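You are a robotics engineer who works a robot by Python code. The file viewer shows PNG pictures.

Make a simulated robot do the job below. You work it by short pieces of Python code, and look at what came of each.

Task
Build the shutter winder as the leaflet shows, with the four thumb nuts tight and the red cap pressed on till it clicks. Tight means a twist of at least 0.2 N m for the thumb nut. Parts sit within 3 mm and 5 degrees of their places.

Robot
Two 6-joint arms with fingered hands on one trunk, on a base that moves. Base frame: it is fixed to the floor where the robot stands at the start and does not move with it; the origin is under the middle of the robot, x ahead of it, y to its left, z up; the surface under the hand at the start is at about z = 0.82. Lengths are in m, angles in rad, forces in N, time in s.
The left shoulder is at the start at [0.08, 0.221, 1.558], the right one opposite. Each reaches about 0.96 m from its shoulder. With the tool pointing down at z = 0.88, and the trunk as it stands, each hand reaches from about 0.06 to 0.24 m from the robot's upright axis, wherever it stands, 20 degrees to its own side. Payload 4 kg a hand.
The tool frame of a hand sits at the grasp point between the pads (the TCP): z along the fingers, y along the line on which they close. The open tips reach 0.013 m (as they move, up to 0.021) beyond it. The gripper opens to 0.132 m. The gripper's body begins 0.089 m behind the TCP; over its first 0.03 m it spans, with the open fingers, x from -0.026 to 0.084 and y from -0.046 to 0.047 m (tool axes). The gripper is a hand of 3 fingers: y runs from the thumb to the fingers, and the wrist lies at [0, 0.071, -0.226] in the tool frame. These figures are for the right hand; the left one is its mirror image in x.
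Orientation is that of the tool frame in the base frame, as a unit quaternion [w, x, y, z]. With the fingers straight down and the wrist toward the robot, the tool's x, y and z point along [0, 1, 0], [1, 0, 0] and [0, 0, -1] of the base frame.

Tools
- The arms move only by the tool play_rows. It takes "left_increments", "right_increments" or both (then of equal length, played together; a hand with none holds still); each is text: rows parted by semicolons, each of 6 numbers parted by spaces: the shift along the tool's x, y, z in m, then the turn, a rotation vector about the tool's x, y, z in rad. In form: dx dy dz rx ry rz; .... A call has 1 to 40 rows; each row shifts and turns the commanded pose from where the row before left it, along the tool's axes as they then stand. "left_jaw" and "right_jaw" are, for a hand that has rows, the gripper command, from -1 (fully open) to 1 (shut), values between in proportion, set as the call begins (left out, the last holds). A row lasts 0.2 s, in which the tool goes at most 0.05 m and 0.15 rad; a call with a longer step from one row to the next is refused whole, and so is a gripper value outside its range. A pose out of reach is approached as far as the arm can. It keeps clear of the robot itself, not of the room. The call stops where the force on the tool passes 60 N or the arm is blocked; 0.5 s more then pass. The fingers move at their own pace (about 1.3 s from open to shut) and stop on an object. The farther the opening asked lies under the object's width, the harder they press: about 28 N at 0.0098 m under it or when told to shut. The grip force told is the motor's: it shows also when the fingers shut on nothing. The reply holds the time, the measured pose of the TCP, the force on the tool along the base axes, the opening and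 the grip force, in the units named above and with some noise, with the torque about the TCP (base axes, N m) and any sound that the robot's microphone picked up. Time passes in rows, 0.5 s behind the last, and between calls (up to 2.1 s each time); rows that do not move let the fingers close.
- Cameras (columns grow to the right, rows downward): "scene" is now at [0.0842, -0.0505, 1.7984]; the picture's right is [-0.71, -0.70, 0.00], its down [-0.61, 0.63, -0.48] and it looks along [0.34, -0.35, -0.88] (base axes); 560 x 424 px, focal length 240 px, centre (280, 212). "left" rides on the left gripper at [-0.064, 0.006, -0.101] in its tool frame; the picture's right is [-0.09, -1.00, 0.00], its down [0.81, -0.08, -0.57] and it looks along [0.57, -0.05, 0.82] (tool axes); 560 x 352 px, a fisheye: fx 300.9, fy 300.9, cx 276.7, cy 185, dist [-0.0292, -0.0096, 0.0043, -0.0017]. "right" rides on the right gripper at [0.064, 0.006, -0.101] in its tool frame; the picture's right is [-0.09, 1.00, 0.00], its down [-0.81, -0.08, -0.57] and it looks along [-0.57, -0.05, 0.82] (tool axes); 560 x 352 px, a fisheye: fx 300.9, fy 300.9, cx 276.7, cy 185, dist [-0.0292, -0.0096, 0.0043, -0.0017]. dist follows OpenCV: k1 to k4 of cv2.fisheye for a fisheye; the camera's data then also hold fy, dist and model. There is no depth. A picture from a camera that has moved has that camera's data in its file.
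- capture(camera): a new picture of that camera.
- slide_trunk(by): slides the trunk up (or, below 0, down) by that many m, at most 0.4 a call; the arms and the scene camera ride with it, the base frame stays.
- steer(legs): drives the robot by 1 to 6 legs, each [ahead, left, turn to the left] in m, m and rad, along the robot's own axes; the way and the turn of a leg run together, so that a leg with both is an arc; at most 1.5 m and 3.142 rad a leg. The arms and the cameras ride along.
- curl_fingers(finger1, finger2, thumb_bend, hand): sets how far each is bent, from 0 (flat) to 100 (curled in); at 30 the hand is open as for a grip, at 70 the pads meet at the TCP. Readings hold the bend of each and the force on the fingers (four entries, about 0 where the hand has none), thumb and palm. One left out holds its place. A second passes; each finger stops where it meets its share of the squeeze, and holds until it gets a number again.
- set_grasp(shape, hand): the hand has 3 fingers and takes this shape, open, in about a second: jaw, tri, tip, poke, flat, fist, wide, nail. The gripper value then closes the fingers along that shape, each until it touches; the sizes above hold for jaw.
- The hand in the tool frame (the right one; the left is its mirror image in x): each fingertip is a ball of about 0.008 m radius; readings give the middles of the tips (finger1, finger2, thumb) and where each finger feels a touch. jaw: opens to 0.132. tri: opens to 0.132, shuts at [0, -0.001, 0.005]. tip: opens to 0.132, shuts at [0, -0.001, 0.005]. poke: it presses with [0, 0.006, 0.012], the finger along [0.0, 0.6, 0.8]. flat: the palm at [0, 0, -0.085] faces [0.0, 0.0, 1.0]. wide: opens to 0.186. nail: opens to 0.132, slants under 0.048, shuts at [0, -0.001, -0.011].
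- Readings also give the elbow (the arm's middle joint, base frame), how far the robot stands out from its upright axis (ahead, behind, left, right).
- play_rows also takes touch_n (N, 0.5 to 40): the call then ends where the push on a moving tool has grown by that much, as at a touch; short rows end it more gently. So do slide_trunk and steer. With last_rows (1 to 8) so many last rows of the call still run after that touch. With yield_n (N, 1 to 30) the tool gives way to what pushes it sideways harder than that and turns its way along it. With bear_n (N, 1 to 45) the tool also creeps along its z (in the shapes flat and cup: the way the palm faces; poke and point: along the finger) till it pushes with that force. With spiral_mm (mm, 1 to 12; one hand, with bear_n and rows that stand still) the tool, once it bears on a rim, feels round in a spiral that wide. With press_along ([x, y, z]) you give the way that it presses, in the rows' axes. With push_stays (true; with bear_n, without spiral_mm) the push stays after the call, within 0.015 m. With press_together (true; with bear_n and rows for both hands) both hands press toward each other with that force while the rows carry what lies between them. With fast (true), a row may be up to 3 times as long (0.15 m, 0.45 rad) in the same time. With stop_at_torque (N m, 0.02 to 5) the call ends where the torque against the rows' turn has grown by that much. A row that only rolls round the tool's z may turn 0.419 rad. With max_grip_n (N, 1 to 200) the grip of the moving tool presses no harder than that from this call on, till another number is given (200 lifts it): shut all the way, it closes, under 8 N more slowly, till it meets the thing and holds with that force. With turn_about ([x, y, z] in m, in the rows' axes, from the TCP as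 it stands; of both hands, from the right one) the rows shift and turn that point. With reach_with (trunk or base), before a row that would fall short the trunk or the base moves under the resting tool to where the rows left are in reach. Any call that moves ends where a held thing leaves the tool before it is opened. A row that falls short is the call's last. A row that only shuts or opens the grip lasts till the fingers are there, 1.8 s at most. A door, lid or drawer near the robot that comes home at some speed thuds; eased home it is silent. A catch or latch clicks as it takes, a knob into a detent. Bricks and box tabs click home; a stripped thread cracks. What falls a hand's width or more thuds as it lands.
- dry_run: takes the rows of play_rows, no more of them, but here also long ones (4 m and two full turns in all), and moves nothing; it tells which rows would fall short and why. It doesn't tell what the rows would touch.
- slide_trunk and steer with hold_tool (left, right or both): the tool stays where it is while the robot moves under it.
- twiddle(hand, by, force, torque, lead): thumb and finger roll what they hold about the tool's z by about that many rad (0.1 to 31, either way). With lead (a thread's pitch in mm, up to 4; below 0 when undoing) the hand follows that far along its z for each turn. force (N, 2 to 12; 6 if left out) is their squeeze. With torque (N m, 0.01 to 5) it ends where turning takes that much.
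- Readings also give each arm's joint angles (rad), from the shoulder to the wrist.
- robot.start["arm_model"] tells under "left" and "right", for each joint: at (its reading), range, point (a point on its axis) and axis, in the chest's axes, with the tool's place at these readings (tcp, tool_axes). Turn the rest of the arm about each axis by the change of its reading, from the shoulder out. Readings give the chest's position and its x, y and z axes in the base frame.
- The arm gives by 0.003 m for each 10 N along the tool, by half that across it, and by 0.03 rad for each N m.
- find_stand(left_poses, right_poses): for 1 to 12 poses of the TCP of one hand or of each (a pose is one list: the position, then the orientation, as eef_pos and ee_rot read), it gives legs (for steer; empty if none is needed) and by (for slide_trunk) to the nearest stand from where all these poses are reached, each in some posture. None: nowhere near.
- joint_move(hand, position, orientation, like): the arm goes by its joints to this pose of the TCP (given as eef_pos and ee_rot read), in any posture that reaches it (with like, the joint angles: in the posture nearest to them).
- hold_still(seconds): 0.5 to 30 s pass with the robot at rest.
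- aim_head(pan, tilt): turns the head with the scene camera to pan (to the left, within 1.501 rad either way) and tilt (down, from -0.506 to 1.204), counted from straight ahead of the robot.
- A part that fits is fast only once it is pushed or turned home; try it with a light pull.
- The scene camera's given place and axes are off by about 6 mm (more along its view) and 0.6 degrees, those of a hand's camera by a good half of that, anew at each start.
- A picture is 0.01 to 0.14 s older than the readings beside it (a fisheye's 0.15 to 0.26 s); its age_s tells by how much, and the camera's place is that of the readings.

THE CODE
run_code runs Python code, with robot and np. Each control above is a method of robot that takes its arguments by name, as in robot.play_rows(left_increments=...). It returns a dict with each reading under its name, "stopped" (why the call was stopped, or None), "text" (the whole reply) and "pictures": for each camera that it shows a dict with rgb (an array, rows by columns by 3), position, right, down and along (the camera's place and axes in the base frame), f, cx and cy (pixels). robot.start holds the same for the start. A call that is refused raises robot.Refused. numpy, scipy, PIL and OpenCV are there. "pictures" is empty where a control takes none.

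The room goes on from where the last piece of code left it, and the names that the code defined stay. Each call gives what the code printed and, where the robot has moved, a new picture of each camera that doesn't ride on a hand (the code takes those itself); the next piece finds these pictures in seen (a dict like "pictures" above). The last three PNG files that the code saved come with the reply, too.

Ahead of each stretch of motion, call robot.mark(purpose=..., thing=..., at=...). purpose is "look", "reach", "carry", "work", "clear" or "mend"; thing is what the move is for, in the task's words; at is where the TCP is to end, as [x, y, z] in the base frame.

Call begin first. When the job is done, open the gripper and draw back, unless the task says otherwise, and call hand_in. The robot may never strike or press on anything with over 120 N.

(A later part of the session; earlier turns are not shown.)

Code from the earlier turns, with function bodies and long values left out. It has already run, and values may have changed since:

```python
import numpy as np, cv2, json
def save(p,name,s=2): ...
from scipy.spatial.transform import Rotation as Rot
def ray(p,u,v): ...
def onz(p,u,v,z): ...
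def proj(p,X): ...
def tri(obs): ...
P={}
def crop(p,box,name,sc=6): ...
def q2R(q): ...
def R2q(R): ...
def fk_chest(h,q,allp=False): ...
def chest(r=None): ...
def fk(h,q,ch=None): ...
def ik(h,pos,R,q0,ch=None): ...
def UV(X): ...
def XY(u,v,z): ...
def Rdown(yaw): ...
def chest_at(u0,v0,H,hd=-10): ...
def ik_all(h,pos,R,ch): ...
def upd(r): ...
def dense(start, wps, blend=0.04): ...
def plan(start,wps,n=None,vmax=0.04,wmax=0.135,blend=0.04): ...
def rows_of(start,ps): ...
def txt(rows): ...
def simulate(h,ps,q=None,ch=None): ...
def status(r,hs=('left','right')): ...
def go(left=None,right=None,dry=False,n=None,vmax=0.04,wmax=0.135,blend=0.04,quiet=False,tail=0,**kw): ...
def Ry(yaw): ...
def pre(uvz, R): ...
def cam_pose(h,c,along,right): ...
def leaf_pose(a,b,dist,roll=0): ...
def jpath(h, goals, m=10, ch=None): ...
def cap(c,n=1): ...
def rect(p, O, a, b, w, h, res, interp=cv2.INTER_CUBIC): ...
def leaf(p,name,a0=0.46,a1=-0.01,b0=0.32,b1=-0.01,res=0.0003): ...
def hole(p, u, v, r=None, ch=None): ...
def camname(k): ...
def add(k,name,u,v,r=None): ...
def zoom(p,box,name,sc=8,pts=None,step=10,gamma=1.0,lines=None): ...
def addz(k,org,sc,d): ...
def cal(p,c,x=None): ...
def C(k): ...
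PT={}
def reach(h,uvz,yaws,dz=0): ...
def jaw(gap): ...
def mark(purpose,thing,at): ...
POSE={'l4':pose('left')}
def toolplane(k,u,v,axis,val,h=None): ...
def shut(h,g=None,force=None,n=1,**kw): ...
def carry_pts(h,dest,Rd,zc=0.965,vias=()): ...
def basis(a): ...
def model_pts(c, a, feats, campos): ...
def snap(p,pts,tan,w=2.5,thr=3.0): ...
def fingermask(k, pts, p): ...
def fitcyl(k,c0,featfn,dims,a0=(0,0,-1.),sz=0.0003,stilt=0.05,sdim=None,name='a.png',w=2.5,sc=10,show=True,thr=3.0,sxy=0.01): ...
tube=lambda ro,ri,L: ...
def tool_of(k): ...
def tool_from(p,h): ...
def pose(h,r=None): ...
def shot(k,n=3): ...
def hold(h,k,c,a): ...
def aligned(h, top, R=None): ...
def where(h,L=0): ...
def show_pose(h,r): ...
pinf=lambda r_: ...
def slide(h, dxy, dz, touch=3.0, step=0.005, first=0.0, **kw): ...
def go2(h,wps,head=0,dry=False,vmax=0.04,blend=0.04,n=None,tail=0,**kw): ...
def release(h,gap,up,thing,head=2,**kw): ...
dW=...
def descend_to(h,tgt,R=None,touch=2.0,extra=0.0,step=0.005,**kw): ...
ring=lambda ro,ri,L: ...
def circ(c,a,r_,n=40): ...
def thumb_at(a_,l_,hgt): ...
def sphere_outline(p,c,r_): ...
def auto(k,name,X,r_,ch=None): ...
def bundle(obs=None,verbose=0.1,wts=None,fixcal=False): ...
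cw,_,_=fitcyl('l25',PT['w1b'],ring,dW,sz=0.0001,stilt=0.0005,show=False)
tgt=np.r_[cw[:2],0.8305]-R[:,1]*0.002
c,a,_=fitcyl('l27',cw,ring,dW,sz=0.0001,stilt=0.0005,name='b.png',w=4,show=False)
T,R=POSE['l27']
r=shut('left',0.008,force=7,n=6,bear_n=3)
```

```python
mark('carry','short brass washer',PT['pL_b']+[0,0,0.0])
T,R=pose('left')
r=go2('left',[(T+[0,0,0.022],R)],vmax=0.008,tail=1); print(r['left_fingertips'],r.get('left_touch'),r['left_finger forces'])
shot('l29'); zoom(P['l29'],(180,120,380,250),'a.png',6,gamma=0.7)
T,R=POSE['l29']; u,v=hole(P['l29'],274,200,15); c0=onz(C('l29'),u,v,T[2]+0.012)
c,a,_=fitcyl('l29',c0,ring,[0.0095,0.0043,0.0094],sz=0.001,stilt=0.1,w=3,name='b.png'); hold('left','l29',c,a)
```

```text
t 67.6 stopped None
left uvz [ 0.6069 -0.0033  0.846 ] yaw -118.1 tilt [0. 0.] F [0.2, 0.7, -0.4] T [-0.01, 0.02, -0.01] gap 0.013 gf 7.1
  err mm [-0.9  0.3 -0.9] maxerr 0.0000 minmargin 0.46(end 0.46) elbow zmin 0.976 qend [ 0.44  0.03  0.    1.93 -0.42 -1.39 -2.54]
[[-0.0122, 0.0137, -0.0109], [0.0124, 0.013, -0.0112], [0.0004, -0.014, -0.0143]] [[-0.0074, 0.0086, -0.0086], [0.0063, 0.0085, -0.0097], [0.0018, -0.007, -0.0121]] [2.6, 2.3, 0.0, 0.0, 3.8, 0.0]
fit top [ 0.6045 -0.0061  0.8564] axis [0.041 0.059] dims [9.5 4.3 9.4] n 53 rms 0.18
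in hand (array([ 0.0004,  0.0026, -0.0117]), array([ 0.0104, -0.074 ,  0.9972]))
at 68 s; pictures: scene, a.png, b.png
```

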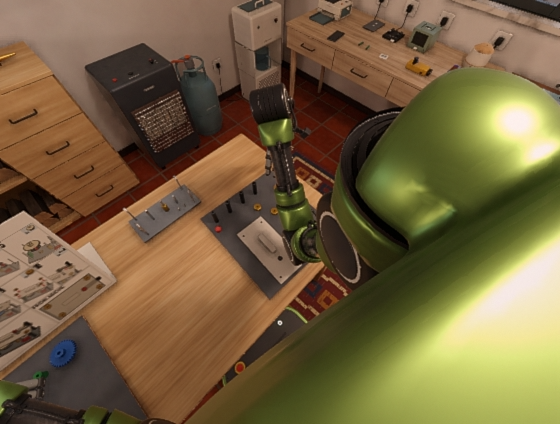

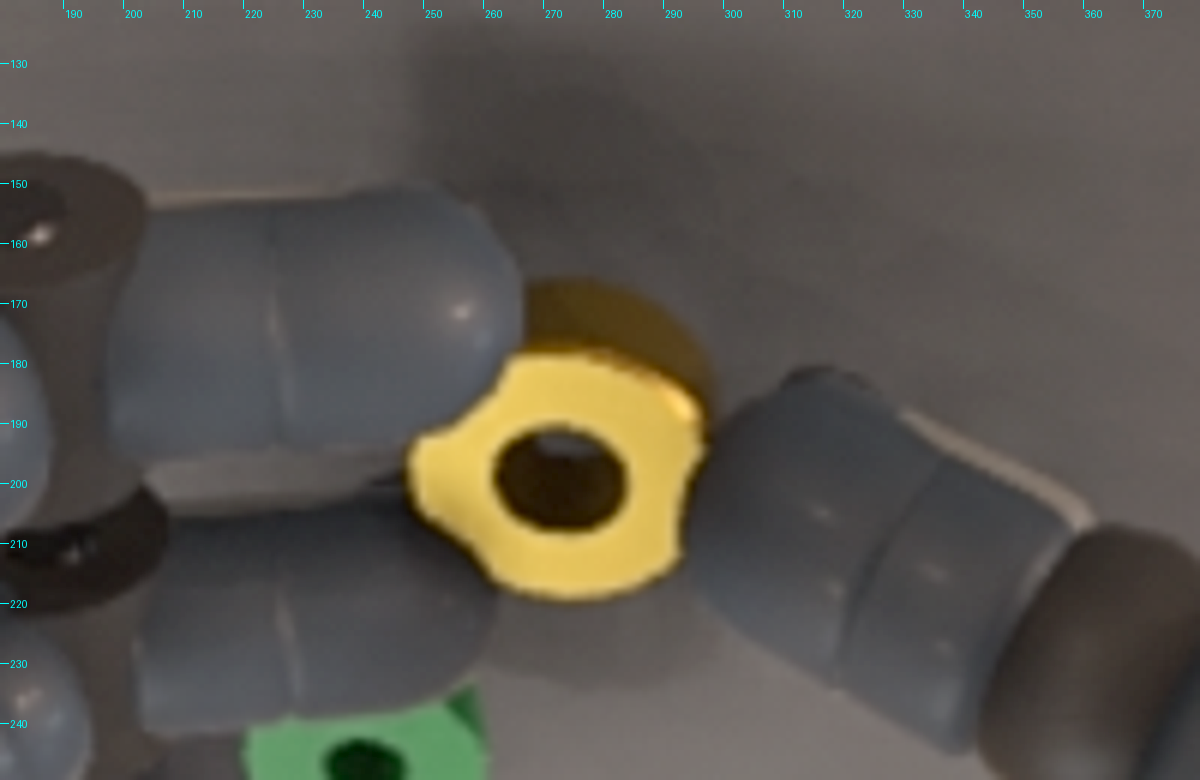

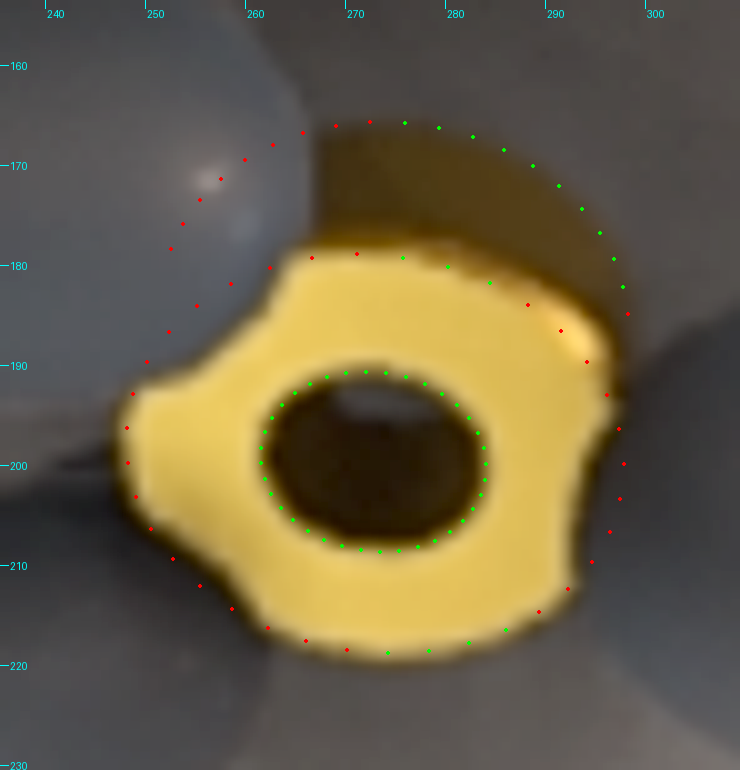

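```python
LW=0.0095
Tg,Rg=aligned('left',PT['pL_t']+[0,0,LW+0.008],Ry(-168))
T,R=pose('left')
rv=Rot.from_matrix(R.T@Rg).as_rotvec(); Rf=lambda s_:R@Rot.from_rotvec(rv*s_).as_matrix()
w=[(T+[0,0,0.045],R),(XY(0.68,-0.30,0.915),Rf(0.55)),(XY(0.78,-0.45,0.932),Rf(0.92)),(np.r_[Tg[:2],0.932],Rg),(Tg,Rg)]
r=go2('left',w,blend=0.04,vmax=0.03,tail=1); show_pose('left',r); print(r['left_finger forces'],r.get('left_touch'))
shot('l30'); zoom(P['l30'],(200,60,360,240),'a.png',6,pts=[(*proj(C('l30'),PT[n_])[0],n_) for n_ in ('pL_b','pL_t','gN_t','gF_t','pM_t')])
```

```text
t 72.8 stopped None
left uvz [ 0.8333 -0.4821  0.8971] yaw -168.1 tilt [-0.07  -0.001] F [-0.4, 0.1, -0.4] T [-0.02, -0.02, 0.06] gap 0.0112 gf 6.7
  err mm [ 1.4 -0.  -1.5] maxerr 0.0000 minmargin 0.34(end 0.53) elbow zmin 0.977 qend [-0.45  0.71  0.    1.07 -0.4  -1.29 -2.47]
read [ 0.8333 -0.4821  0.8971] [-0.0704 -0.0006] cam [ 0.8318 -0.4817  0.8954] [-0.0705 -0.0023]
[3.6, 2.8, 0.1, 0.1, 5.2, 0.0] [[-0.007, 0.0079, -0.0068], [0.0067, 0.0091, -0.0078], [0.0007, -0.0074, -0.0119]]
at 73 s; pictures: scene, a.png
```

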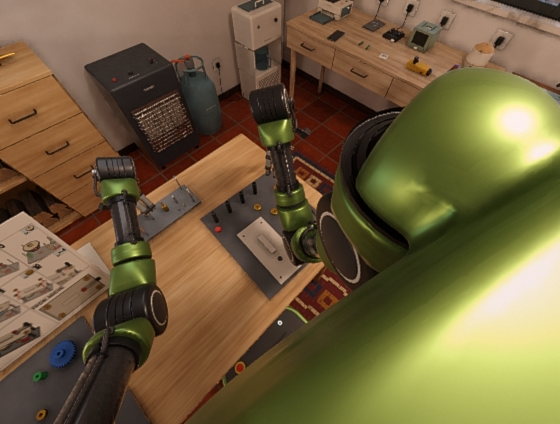

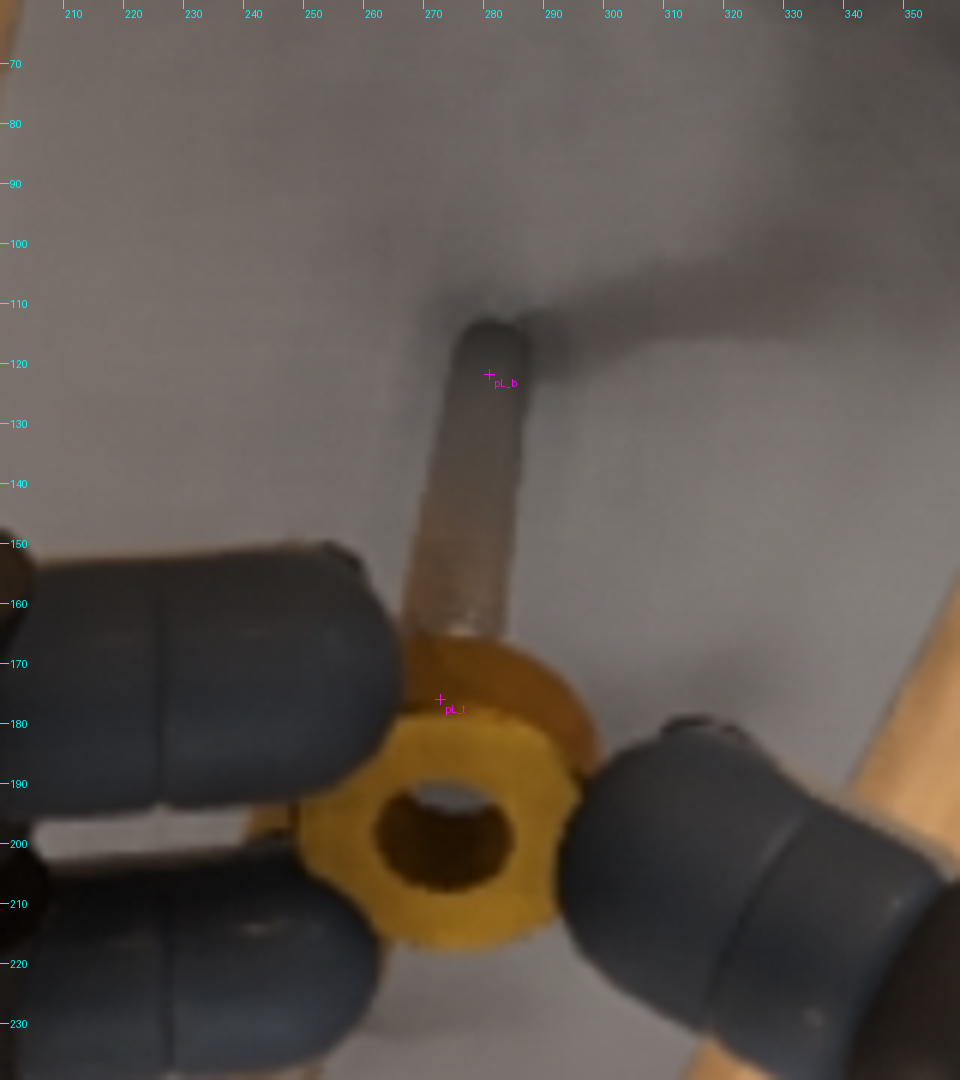

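```python
def fitpin(k,nm,rad=0.004,d0=0.01,name='a.png',show=True,w=4):
    H=PT[nm+'_t'][2]-PT[nm+'_b'][2]
    c,_,_=fitcyl(k,PT[nm+'_t'],lambda r_:[('near',H,r_),('side',d0,H-0.002,r_)],[rad],sz=0.00001,stilt=0.0001,name=name,w=w,thr=1.5,show=show); return c
cp=fitpin('l30','pL',d0=0.012)
c0,a0=where('left'); c,a,_=fitcyl('l30',c0,ring,[0.0095,0.0043,0.0094],a0=a0,sz=0.001,stilt=0.1,w=3,name='b.png'); hold('left','l30',c,a)
print('bottom',UV(c+a*LW),'pin',UV(cp))
```

```text
fit top [ 0.8285 -0.4808  0.8913] axis [0. 0.] dims [4.] n 38 rms 0.12
fit top [ 0.8303 -0.4826  0.9069] axis [-0.     0.005] dims [9.5 4.3 9.4] n 52 rms 0.17
in hand (array([ 0.0004,  0.0024, -0.0113]), array([ 0.0078, -0.07  ,  0.9975]))
bottom [ 0.8303 -0.4825  0.8974] pin [ 0.8285 -0.4808  0.8913]
at 73 s; pictures: a.png, b.png
```

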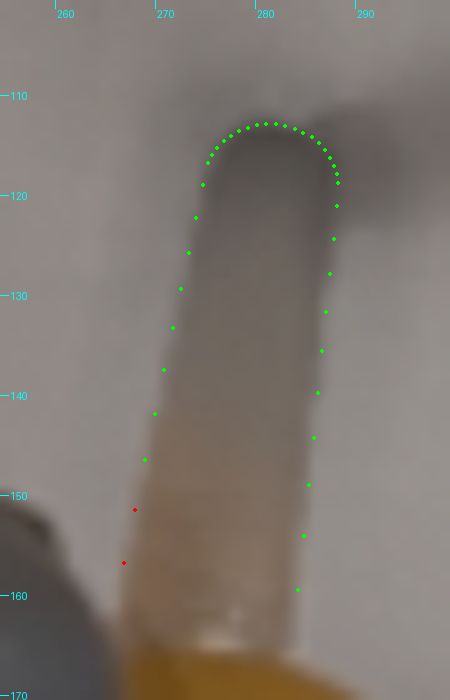

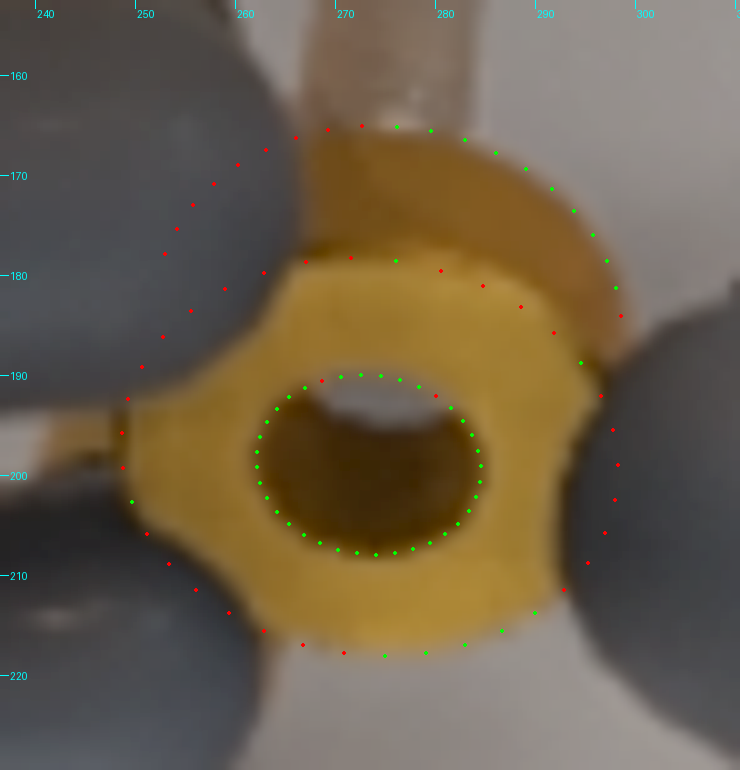

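```python
def nudge(h,d,R=None,tail=2,**kw):
    T,R0=pose(h); r=upd(robot.play_rows(**{h+'_increments':txt(rows_of((T,R0),[(T+np.array(d),R0 if R is None else R)])+[np.zeros(6)]*tail)},**kw))
    print('t',r['t'],r['stopped'],'asked',np.round(UV(d)*1000,1),'moved',np.round(UV(pose(h)[0]-T)*1000,1),'F',r[h+'_ft_force']); show_pose(h,r); return r
r=nudge('left',XY(-0.0018,0.0015,-0.003))
shot('l31'); cp=fitpin('l31','pL',d0=0.012)
c0,a0=where('left'); c,a,_=fitcyl('l31',c0,ring,[0.0095,0.0043,0.0094],a0=a0,sz=0.001,stilt=0.1,w=3,name='b.png',show=False); hold('left','l31',c,a)
print('bottom',UV(c+a*LW),'pin',UV(cp)); zoom(P['l31'],(230,100,330,230),'b.png',7)
```

```text
t 73.6 None asked [-1.8  1.5 -3. ] moved [-1.1  1.1 -1.7] F [-0.4, 0.4, -0.6]
read [ 0.8307 -0.4808  0.8958] [-0.0688 -0.0018] cam [ 0.8306 -0.4806  0.8938] [-0.069  -0.0039]
fit top [ 0.8289 -0.4821  0.8913] axis [0. 0.] dims [4.] n 37 rms 0.13
fit top [ 0.8292 -0.4816  0.9049] axis [0.008 0.003] dims [9.5 4.3 9.4] n 54 rms 0.16
in hand (array([ 0.0006,  0.0024, -0.011 ]), array([ 0.0096, -0.0771,  0.997 ]))
bottom [ 0.8293 -0.4816  0.8954] pin [ 0.8289 -0.4821  0.8913]
at 74 s; pictures: scene, a.png, b.png
```

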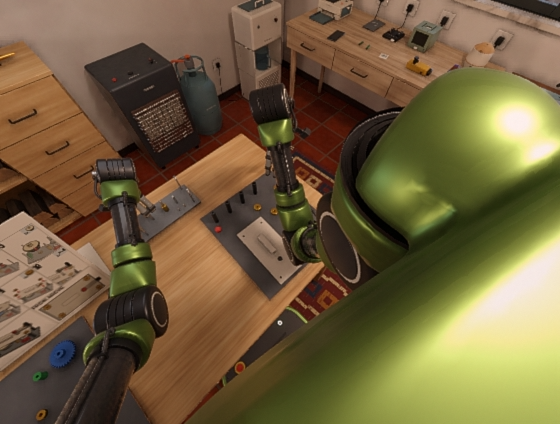

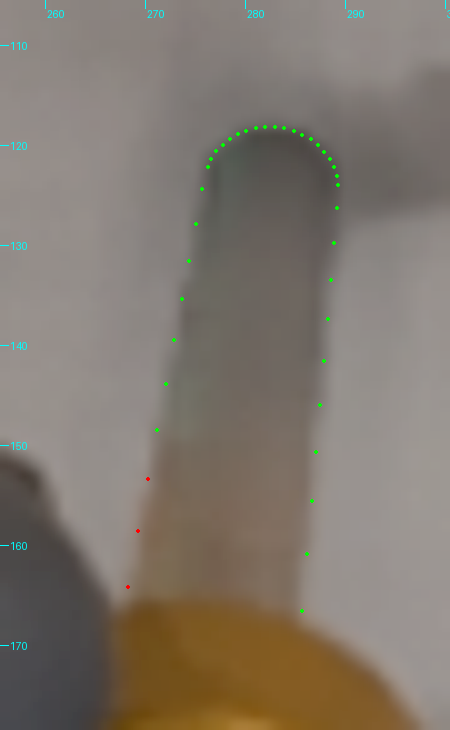

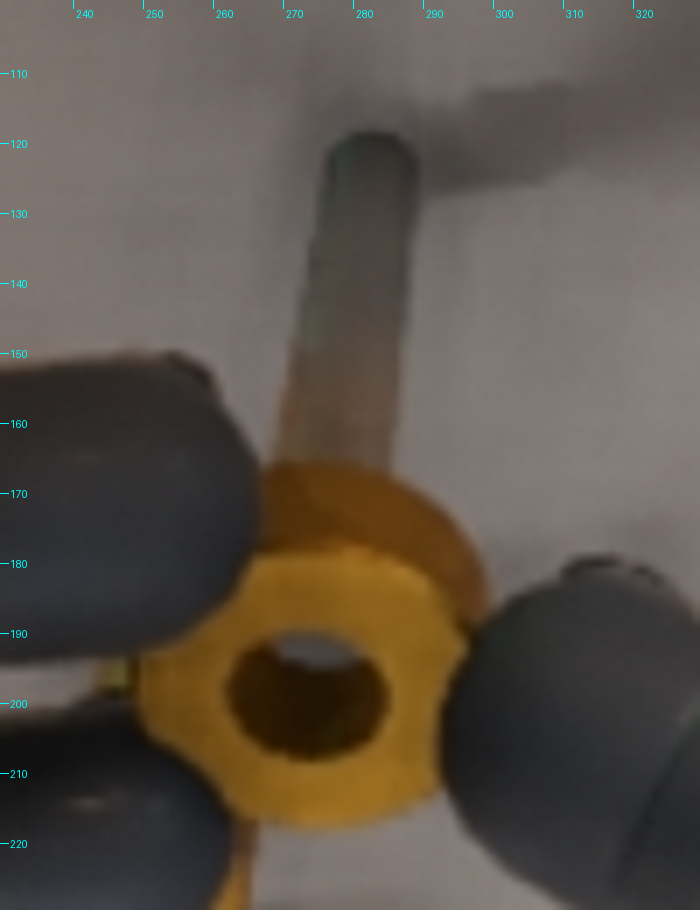

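```python
r=slide('left',XY(-0.0004,-0.0003,0),0.064,touch=4.5); print(r['left_finger forces'])
print('bottom',UV(where('left',LW)[0]))
shot('l32'); zoom(P['l32'],(200,100,360,280),'a.png',5)
```

```text
t 77.6 stopped None
left uvz [ 0.8295 -0.4813  0.832 ] yaw -168.1 tilt [-0.069 -0.002] F [0.5, -0.2, 0.6] T [0.02, -0.02, -0.04] gap 0.0117 gf 7.1
moved [ -1.8547  -0.5648 -63.441 ]
[3.8, 2.8, 0.0, 0.0, 5.9, 0.0]
bottom [ 0.8274 -0.4822  0.832 ]
at 78 s; pictures: scene, a.png
```

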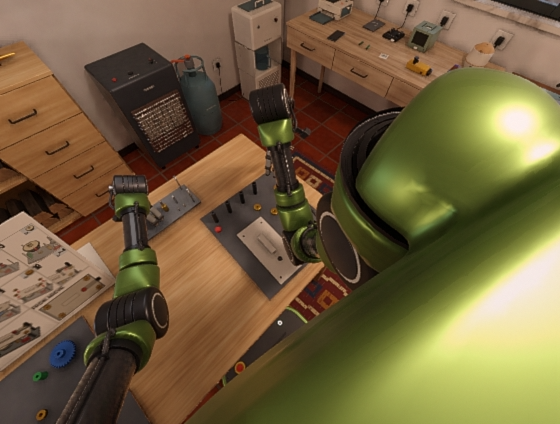

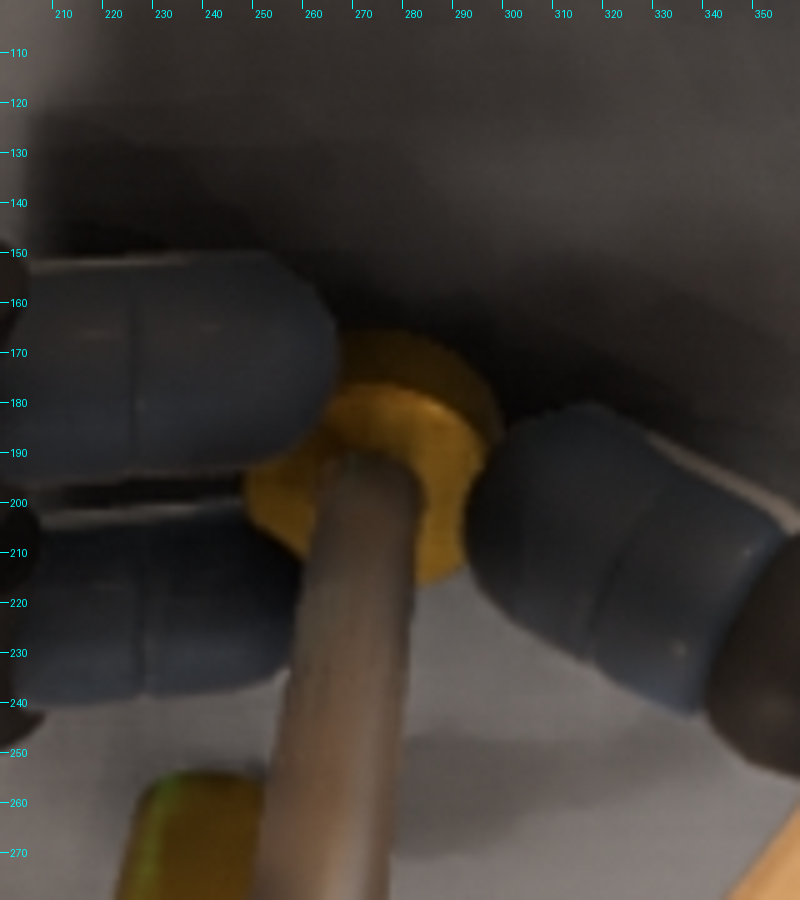

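```python
p=C('left0')
for z in (0.830,0.834): print('ratchet centre',UV(onz(p,340+338/8-.5,15+343/8-.5,z)))
for z in (0.90,0.92,0.93,0.94): print('tip',UV(onz(p,340+688/8-.5,15+575/8-.5,z)))
for nme,(X,Y) in dict(A=(987,613),B=(1086,733)).items(): print(nme,UV(onz(p,340+X/8-.5,15+Y/8-.5,0.843)))
zoom(P['r1'],(395,60,475,160),'a.png',10,gamma=0.8)
s2=cap('scene',3); save(s2,'b.png')
```

```text
ratchet centre [ 0.4874 -0.0271  0.83  ]
ratchet centre [ 0.489  -0.0274  0.834 ]
tip [ 0.476  -0.0257  0.9   ]
tip [ 0.4879 -0.0279  0.92  ]
tip [ 0.4939 -0.029   0.93  ]
tip [ 0.4998 -0.0301  0.94  ]
A [ 0.4    -0.0319  0.843 ]
B [ 0.3768 -0.0244  0.843 ]
at 78 s; pictures: a.png, b.png
```

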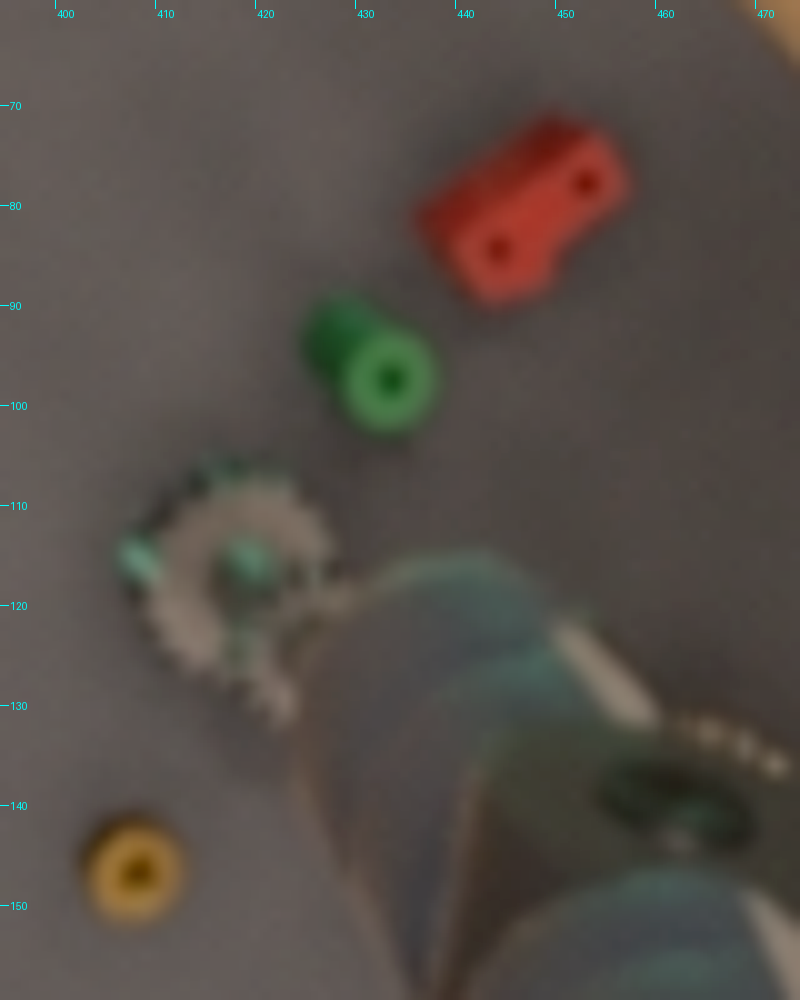

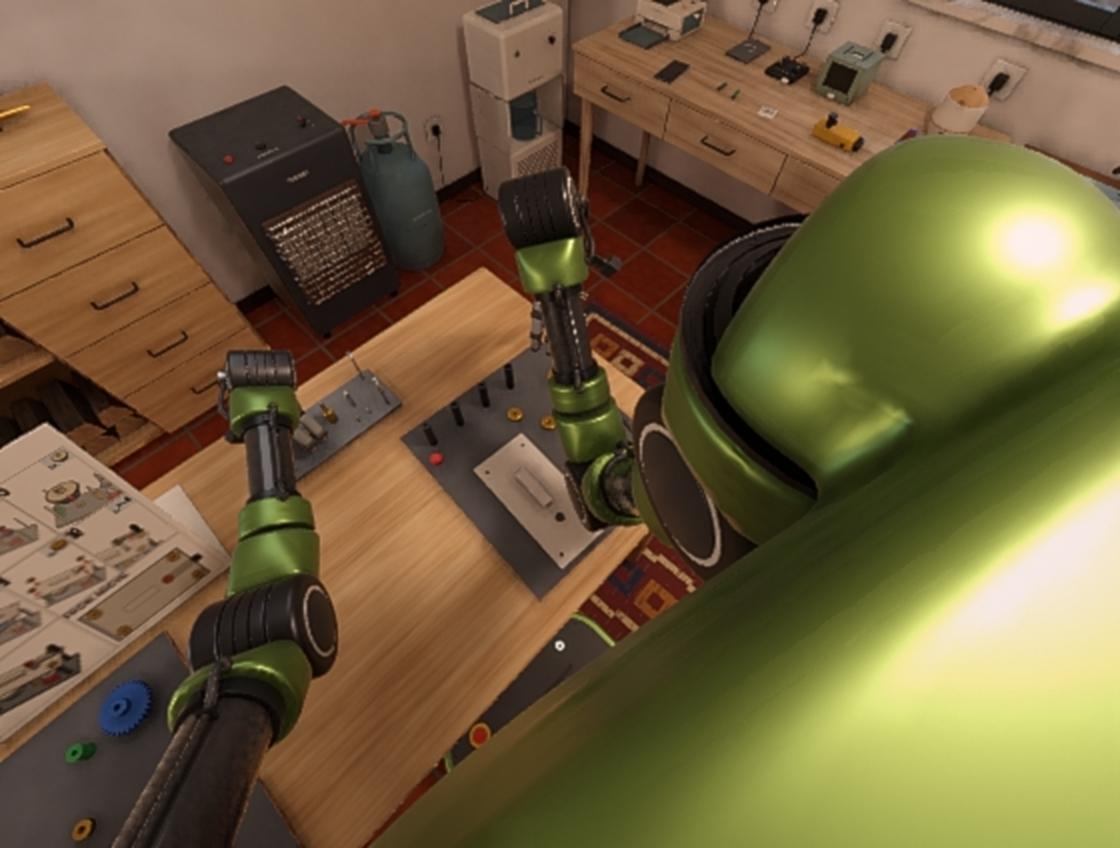

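```python
PT['shaft']=XY(0.4885,-0.0275,0.922)
def let_go(h,gap,thing,n=2,up=0.1,**kw):
    T,R=pose(h); mark('clear',thing,T+[0,0,up])
    r=upd(robot.play_rows(**{h+'_increments':txt([np.zeros(6)]*n),h+'_jaw':jaw(gap)},**kw)); print('released',r['t'],r[h+'_finger_gap'],r[h+'_finger forces']); return r
let_go('left',0.031,'short brass washer',n=3)
shot('l33'); zoom(P['l33'],(200,100,360,280),'a.png',5)
R=Ry(-108); tgt=np.r_[PT['w2'][:2],0.834]-R[:,1]*0.002
mark('reach','short brass washer',tgt-[0,0,0.009])
w=carry_pts('left',tgt,R,0.935,[(0.69,-0.30)]); w.insert(-1,(tgt+[0,0,0.03],R))
r=go2('left',w,blend=0.04,tail=3); show_pose('left',r)
shot('l34'); save(P['l34'],'b.png')
cw,a,_=fitcyl('l34',PT['w2'],ring,[0.0095,0.0042,0.0094],sz=0.0001,stilt=0.0005,name='c.png',w=4); T,R=POSE['l34']; print(R.T@(cw-T))
```

```text
released 79.2 0.0318 [0.0, 0.0, 0.1, 0.0, 3.3, 0.0]
t 84.1 stopped None
left uvz [0.5497 0.0004 0.8348] yaw -107.9 tilt [-0.    -0.002] F [0.3, 0.3, 0.8] T [0.05, -0.04, 0.0] gap 0.0306 gf 0.1
  err mm [-0.6 -0.9 -0.6] maxerr 0.0000 minmargin 0.25(end 0.54) elbow zmin 0.973 qend [ 0.49 -0.08  0.    2.02 -0.48 -1.41 -2.42]
read [0.5497 0.0004 0.8348] [-0.0001 -0.002 ] cam [ 0.5491 -0.0002  0.8334] [ 0.0006 -0.0025]
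fit top [ 0.5488 -0.0021  0.8353] axis [ 0. -0.] dims [9.5 4.2 9.4] n 82 rms 0.19
[ 0.0002  0.0019 -0.0019]
at 84 s; pictures: scene, a.png, b.png, c.png
```

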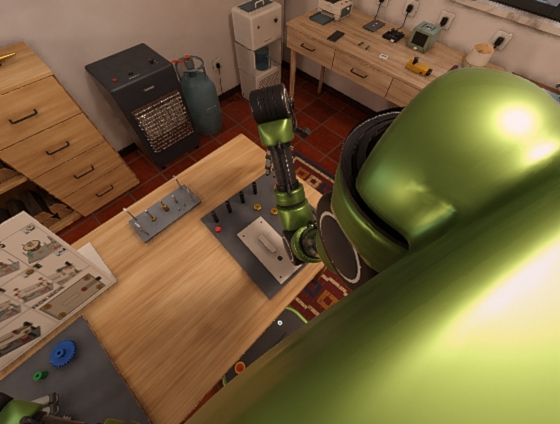

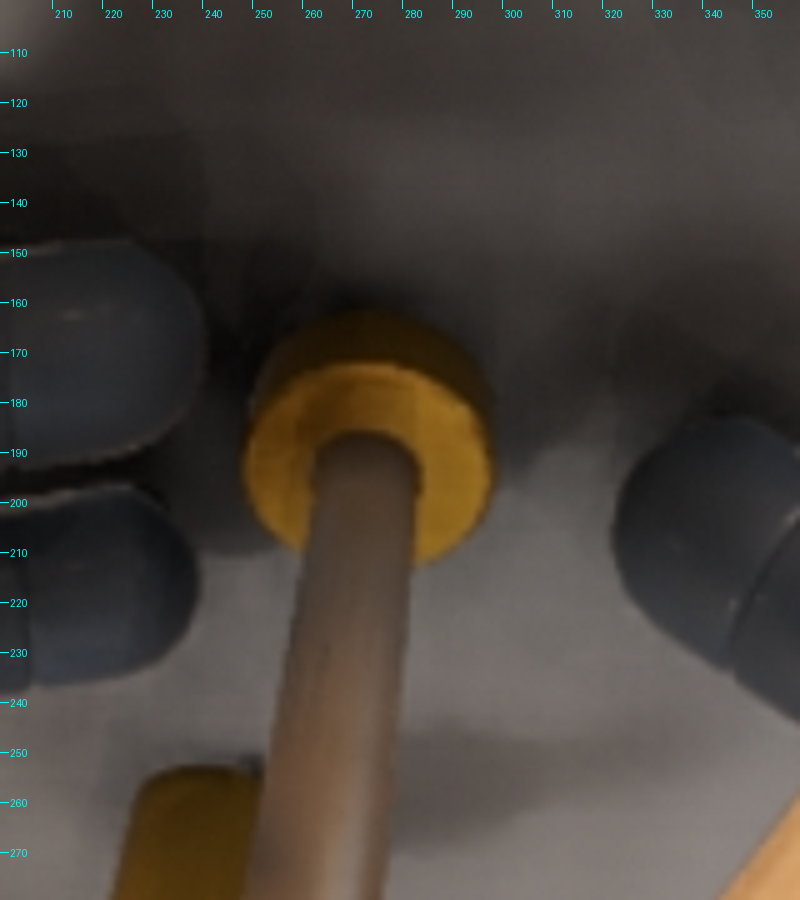

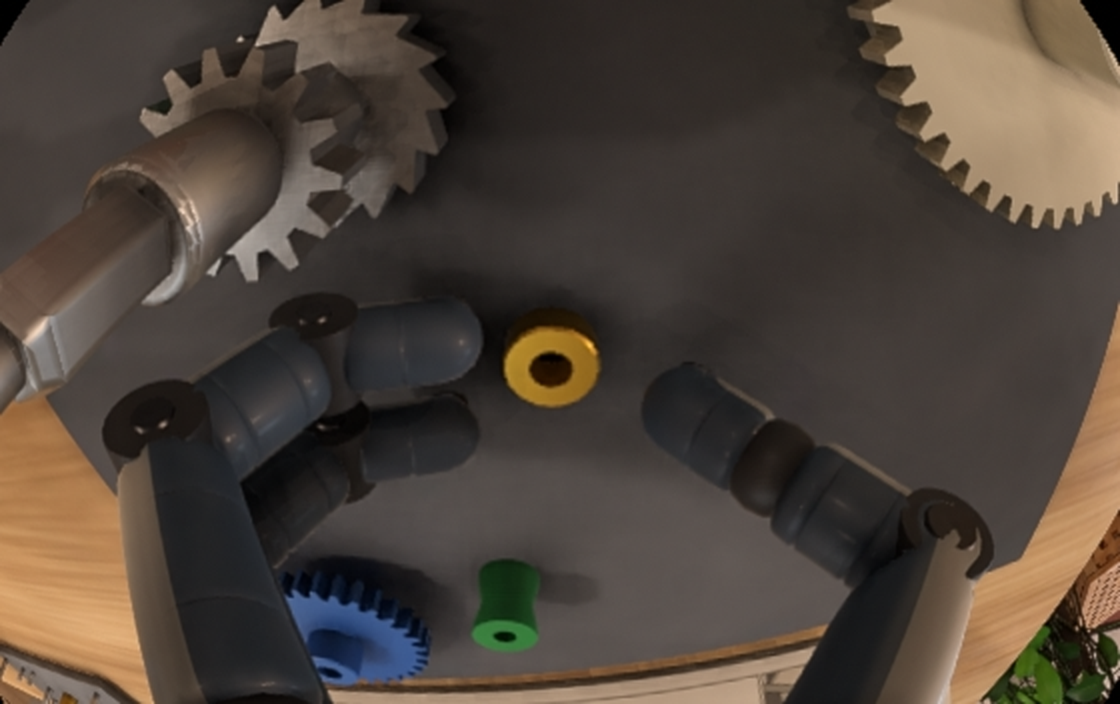

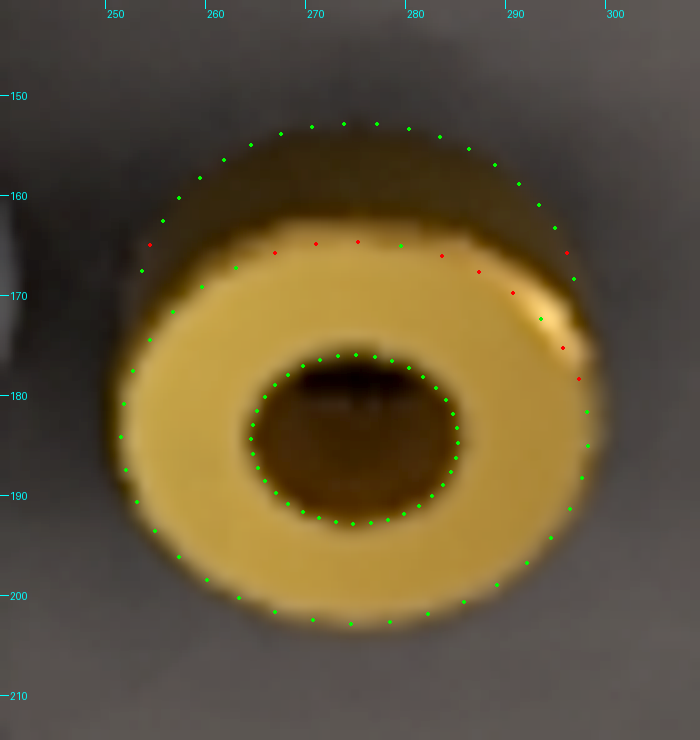

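```python
r=upd(robot.play_rows(left_increments=txt([np.array([0,0,0.004,0,0,0]),np.array([0,0,0.003,0,0,0])]+[np.zeros(6)]*2),bear_n=3)); status(r,('left',)); show_pose('left',r); print(r.get('left_touch'),r['left_finger forces'])
shot('l35'); c,a,_=fitcyl('l35',cw,ring,[0.0095,0.0042,0.0094],sz=0.0001,stilt=0.0005,w=4,show=False); T,R=POSE['l35']; print(R.T@(c-T),hole(P['l35'],272,196,15))
if abs((R.T@(c-T))[0])<0.0013:
    r=shut('left',0.008,force=7,n=5,bear_n=3); print(r.get('left_touch'))
    mark('carry','short brass washer',PT['pR_b'])
    T,R=pose('left')
    r=go2('left',[(T+[0,0,0.016],R)],vmax=0.008,tail=1); print(r['left_fingertips'],r.get('left_touch'),r['left_finger forces'])
    shot('l36'); save(P['l36'],'a.png')
    T,R=POSE['l36']; u,v=hole(P['l36'],274,200,15); c0=onz(C('l36'),u,v,T[2]+0.0115)
    c,a,_=fitcyl('l36',c0,ring,[0.0095,0.0043,0.0094],sz=0.001,stilt=0.1,w=3,name='b.png'); hold('left','l36',c,a)
```

```text
t 85.1 stopped None
left uvz [ 0.5511 -0.0002  0.8261] yaw -108.0 tilt [ 0.004 -0.   ] F [1.2, 0.7, 3.4] T [0.04, -0.03, -0.01] gap 0.0306 gf 0.1
read [ 0.5511 -0.0002  0.8261] [ 0.004  -0.0003] cam [ 0.5497 -0.0003  0.8262] [ 0.0028 -0.0001]
[None, None, [-0.0008, -0.024, -0.0015]] [0.0, 0.0, 0.0, 0.0, 3.7, 0.0]
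fit top [ 0.5499 -0.0024  0.8353] axis [ 0. -0.] dims [9.5 4.2 9.4] n 85 rms 0.3
[ 0.0008  0.0019 -0.0091] (274.78909388383147, 196.2464762012479)
t 87.5 stopped None
left uvz [ 0.5505 -0.0011  0.8248] yaw -107.8 tilt [ 0.002 -0.004] F [-0.1, 0.2, 3.0] T [0.0, 0.0, 0.0] gap 0.0133 gf 6.5
[[-0.0117, 0.0136, -0.0115], [0.0121, 0.0128, -0.0105], [0.0002, -0.0137, -0.0131]] [3.4, 2.4, 0.0, 0.1, 4.9, 0.0]
[[-0.007, 0.0093, -0.0061], [0.0067, 0.0075, -0.0073], [0.0005, -0.0072, -0.0108]]
t 88.5 stopped None
left uvz [ 0.5501 -0.0004  0.8377] yaw -107.9 tilt [ 0.002 -0.   ] F [-0.7, -0.5, 0.2] T [0.0, -0.02, 0.01] gap 0.0126 gf 7.0
  err mm [ 1.1  1.3 -2. ] maxerr 0.0000 minmargin 0.53(end 0.53) elbow zmin 0.972 qend [ 0.49 -0.08  0.    2.04 -0.48 -1.43 -2.43]
[[-0.0117, 0.0136, -0.0115], [0.0121, 0.0128, -0.0105], [0.0002, -0.0137, -0.0131]] [[-0.0071, 0.0087, -0.0075], [0.0078, 0.0082, -0.0081], [0.0005, -0.0068, -0.012]] [2.5, 2.0, 0.0, 0.0, 3.8, 0.1]
fit top [ 0.5498 -0.0012  0.8489] axis [0.028 0.052] dims [9.5 4.3 9.4] n 51 rms 0.13
in hand (array([ 0.0003,  0.0021, -0.0115]), array([ 0.0087, -0.0604,  0.9981]))
at 89 s; pictures: scene, a.png, b.png
```

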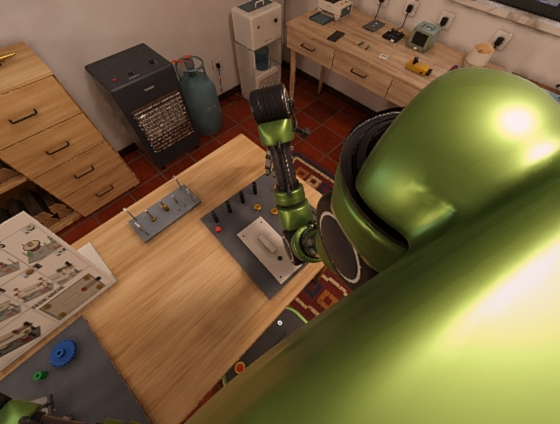

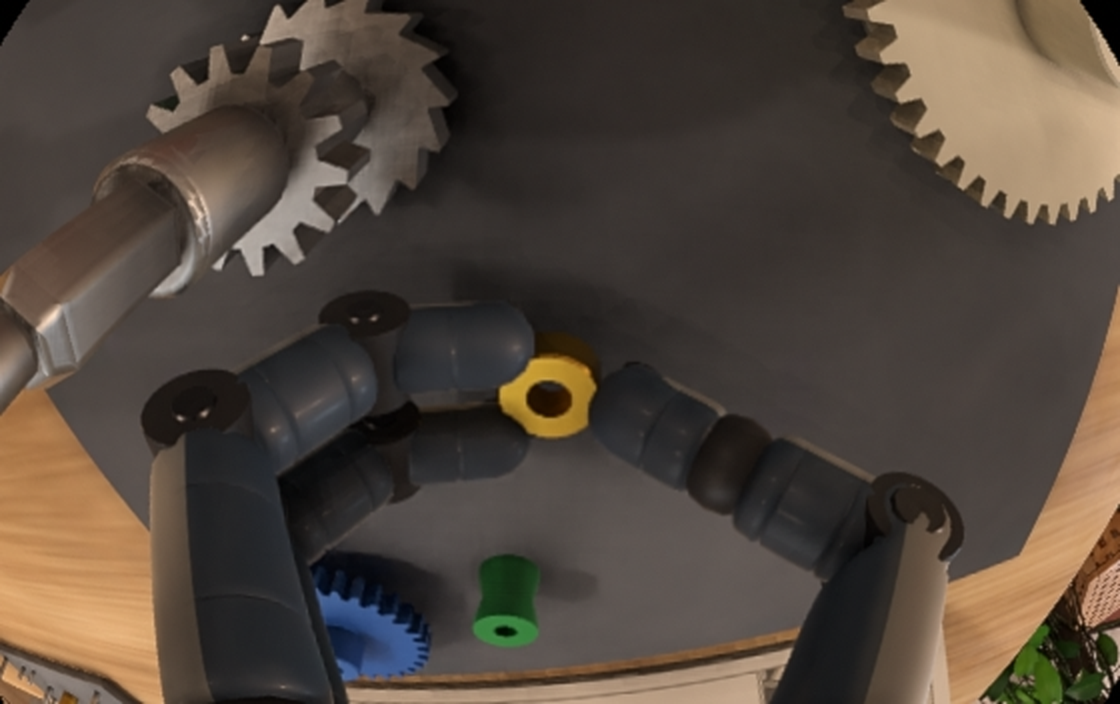

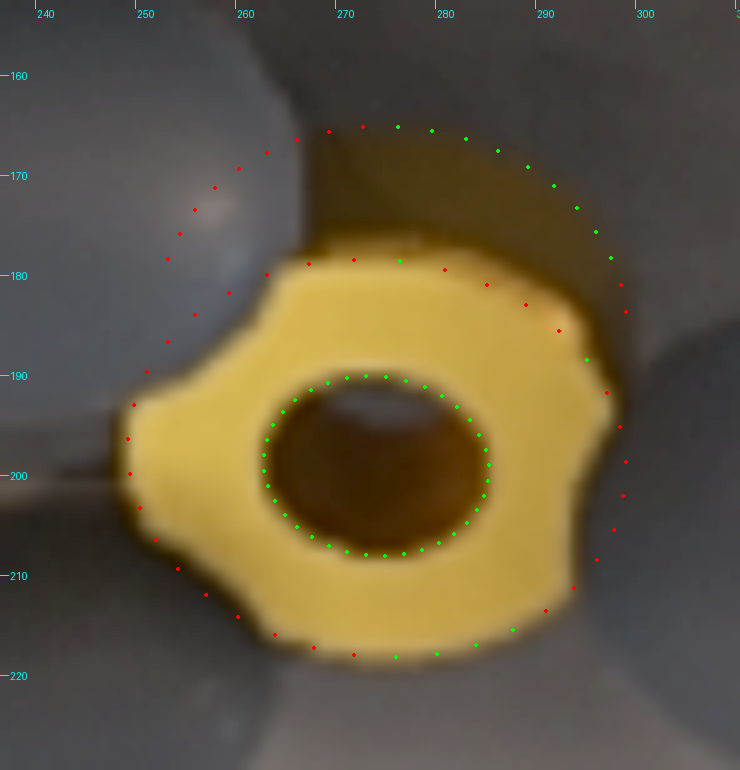

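```python
Tg,Rg=aligned('left',PT['pR_t']+[0,0,LW+0.006],Ry(-175))
T,R=pose('left')
rv=Rot.from_matrix(R.T@Rg).as_rotvec(); Rf=lambda s_:R@Rot.from_rotvec(rv*s_).as_matrix()
w=[(T+XY(0.008,0.0,0.05),R),(T+XY(0.04,-0.02,0.10),R),(XY(0.68,-0.30,0.935),Rf(0.5)),(XY(0.77,-0.50,0.932),Rf(0.92)),(np.r_[Tg[:2],0.925],Rg),(Tg,Rg)]
r=go2('left',w,blend=0.035,vmax=0.032,tail=3); show_pose('left',r); print(r['left_finger forces'],r.get('left_touch'))
def measure(h,k,pin,feat,dims,L,rad=0.004,d0=0.012,stilt=0.1,box=(220,90,340,240)):
    shot(k); cp=fitpin(k,pin,rad=rad,d0=d0)
    c0,a0=where(h); c,a,_=fitcyl(k,c0,feat,dims,a0=a0,sz=0.0007,stilt=stilt,w=3,name='b.png'); hold(h,k,c,a)
    d=cp-(c+a*L); print('pin - bottom mm',np.round(UV(d)*1000,1),'pin vs model',np.round(UV(cp-PT[pin+'_t'])*1000,1)); zoom(P[k],box,'c.png',6); return d
DW=[0.0095,0.0043,0.0094]
d=measure('left','l37','pR',ring,DW,LW)
```

```text
t 94.4 stopped None
left uvz [ 0.826  -0.5799  0.8826] yaw 184.8 tilt [-0.062  0.005] F [-0.5, 0.1, 0.0] T [0.0, 0.02, 0.0] gap 0.0123 gf 7.2
  err mm [-2.8 -1.4  1.8] maxerr 0.0000 minmargin 0.24(end 0.63) elbow zmin 0.972 qend [-0.58  0.88  0.    0.71 -0.45 -1.11 -2.37]
read [ 0.826  -0.5799  0.8826] [-0.0619  0.0048] cam [ 0.8251 -0.5811  0.8815] [-0.0592  0.0043]
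[2.7, 2.1, 0.0, 0.0, 4.2, 0.1] [[-0.0075, 0.0079, -0.0079], [0.0073, 0.0078, -0.0098], [-0.0003, -0.0075, -0.0119]]
fit top [ 0.8268 -0.5804  0.8759] axis [0. 0.] dims [4.] n 40 rms 0.12
fit top [ 0.8241 -0.5814  0.8932] axis [ 0.034 -0.06 ] dims [9.5 4.3 9.4] n 46 rms 0.16
in hand (array([ 0.0001,  0.0017, -0.0116]), array([ 0.0715, -0.0871,  0.9936]))
pin - bottom mm [ 2.3  1.6 -7.8] pin vs model [ 0.2 -0.1 -0. ]
at 94 s; pictures: scene, a.png, b.png, c.png
```

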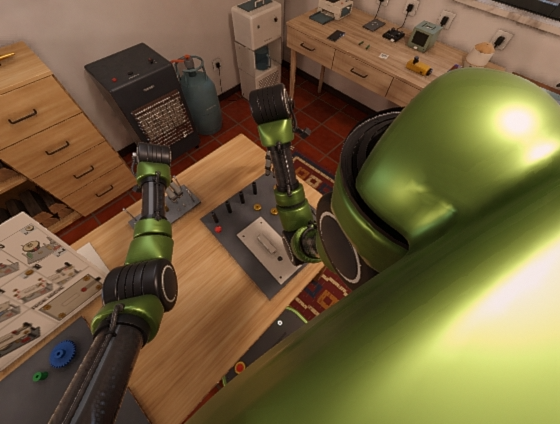

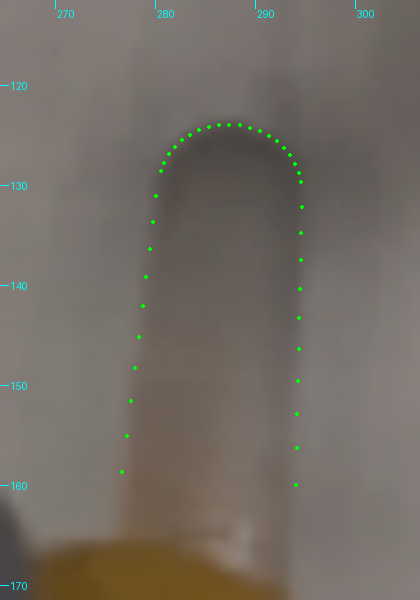

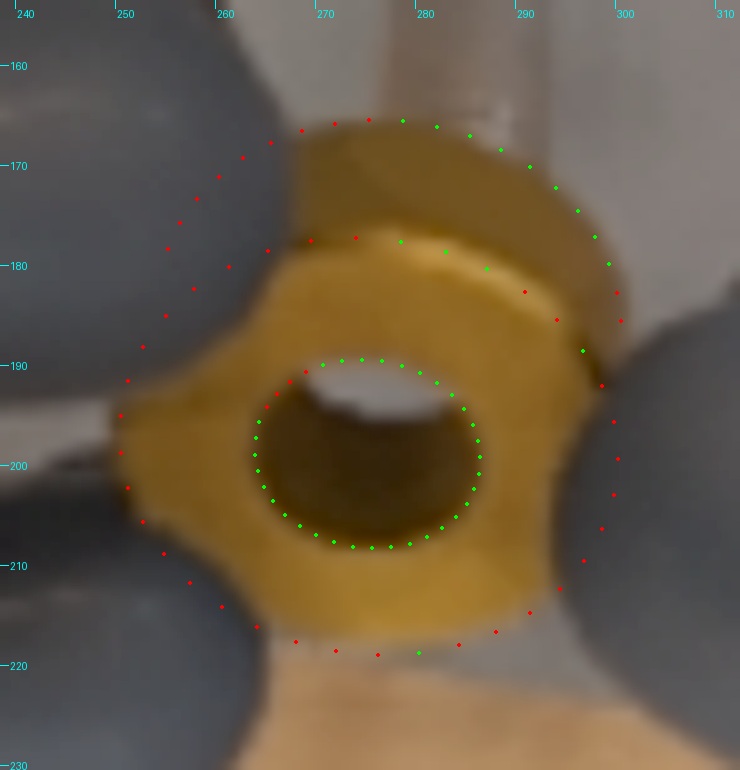

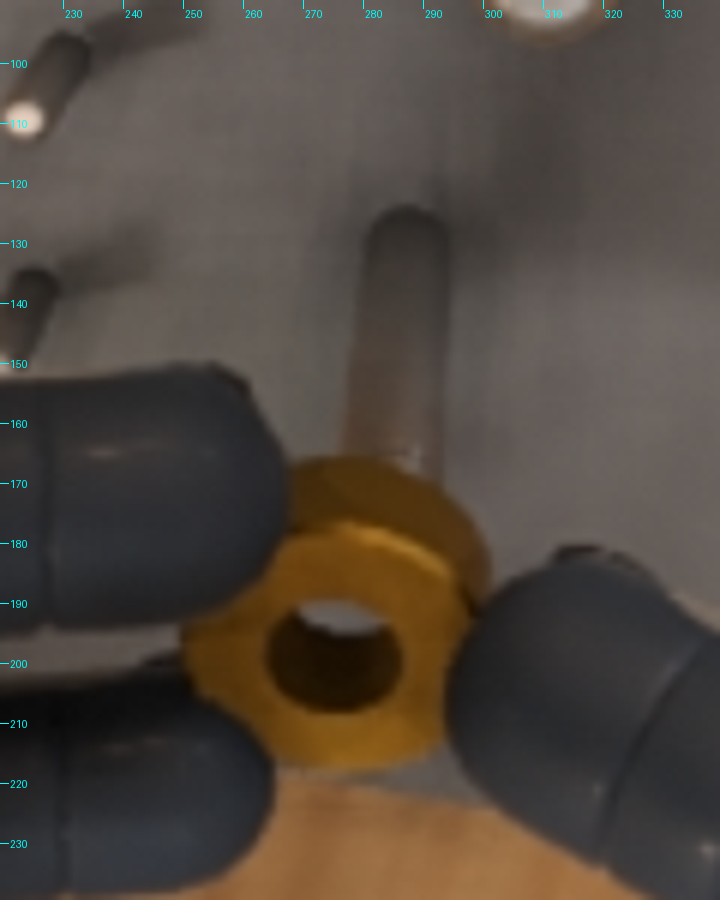

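```python
r=nudge('left',XY(0.0024,0.0014,-0.004),tail=3)
d=measure('left','l38','pR',ring,DW,LW,stilt=0.03)
```

```text
t 95.3 None asked [ 2.4  1.4 -4. ] moved [ 3.2  2.3 -3.4] F [-0.5, 0.4, 0.0]
read [ 0.8283 -0.5782  0.8785] [-0.0616  0.002 ] cam [ 0.8284 -0.5788  0.8781] [-0.0612  0.0054]
fit top [ 0.8278 -0.5796  0.8759] axis [-0.  0.] dims [4.] n 37 rms 0.1
fit top [ 0.8274 -0.5791  0.8898] axis [ 0.036 -0.06 ] dims [9.5 4.3 9.4] n 45 rms 0.15
in hand (array([ 0.0001,  0.0017, -0.0116]), array([ 0.0737, -0.0914,  0.9931]))
pin - bottom mm [ 0.1  0.  -4.5] pin vs model [ 1.2  0.7 -0. ]
at 95 s; pictures: scene, a.png, b.png, c.png
```

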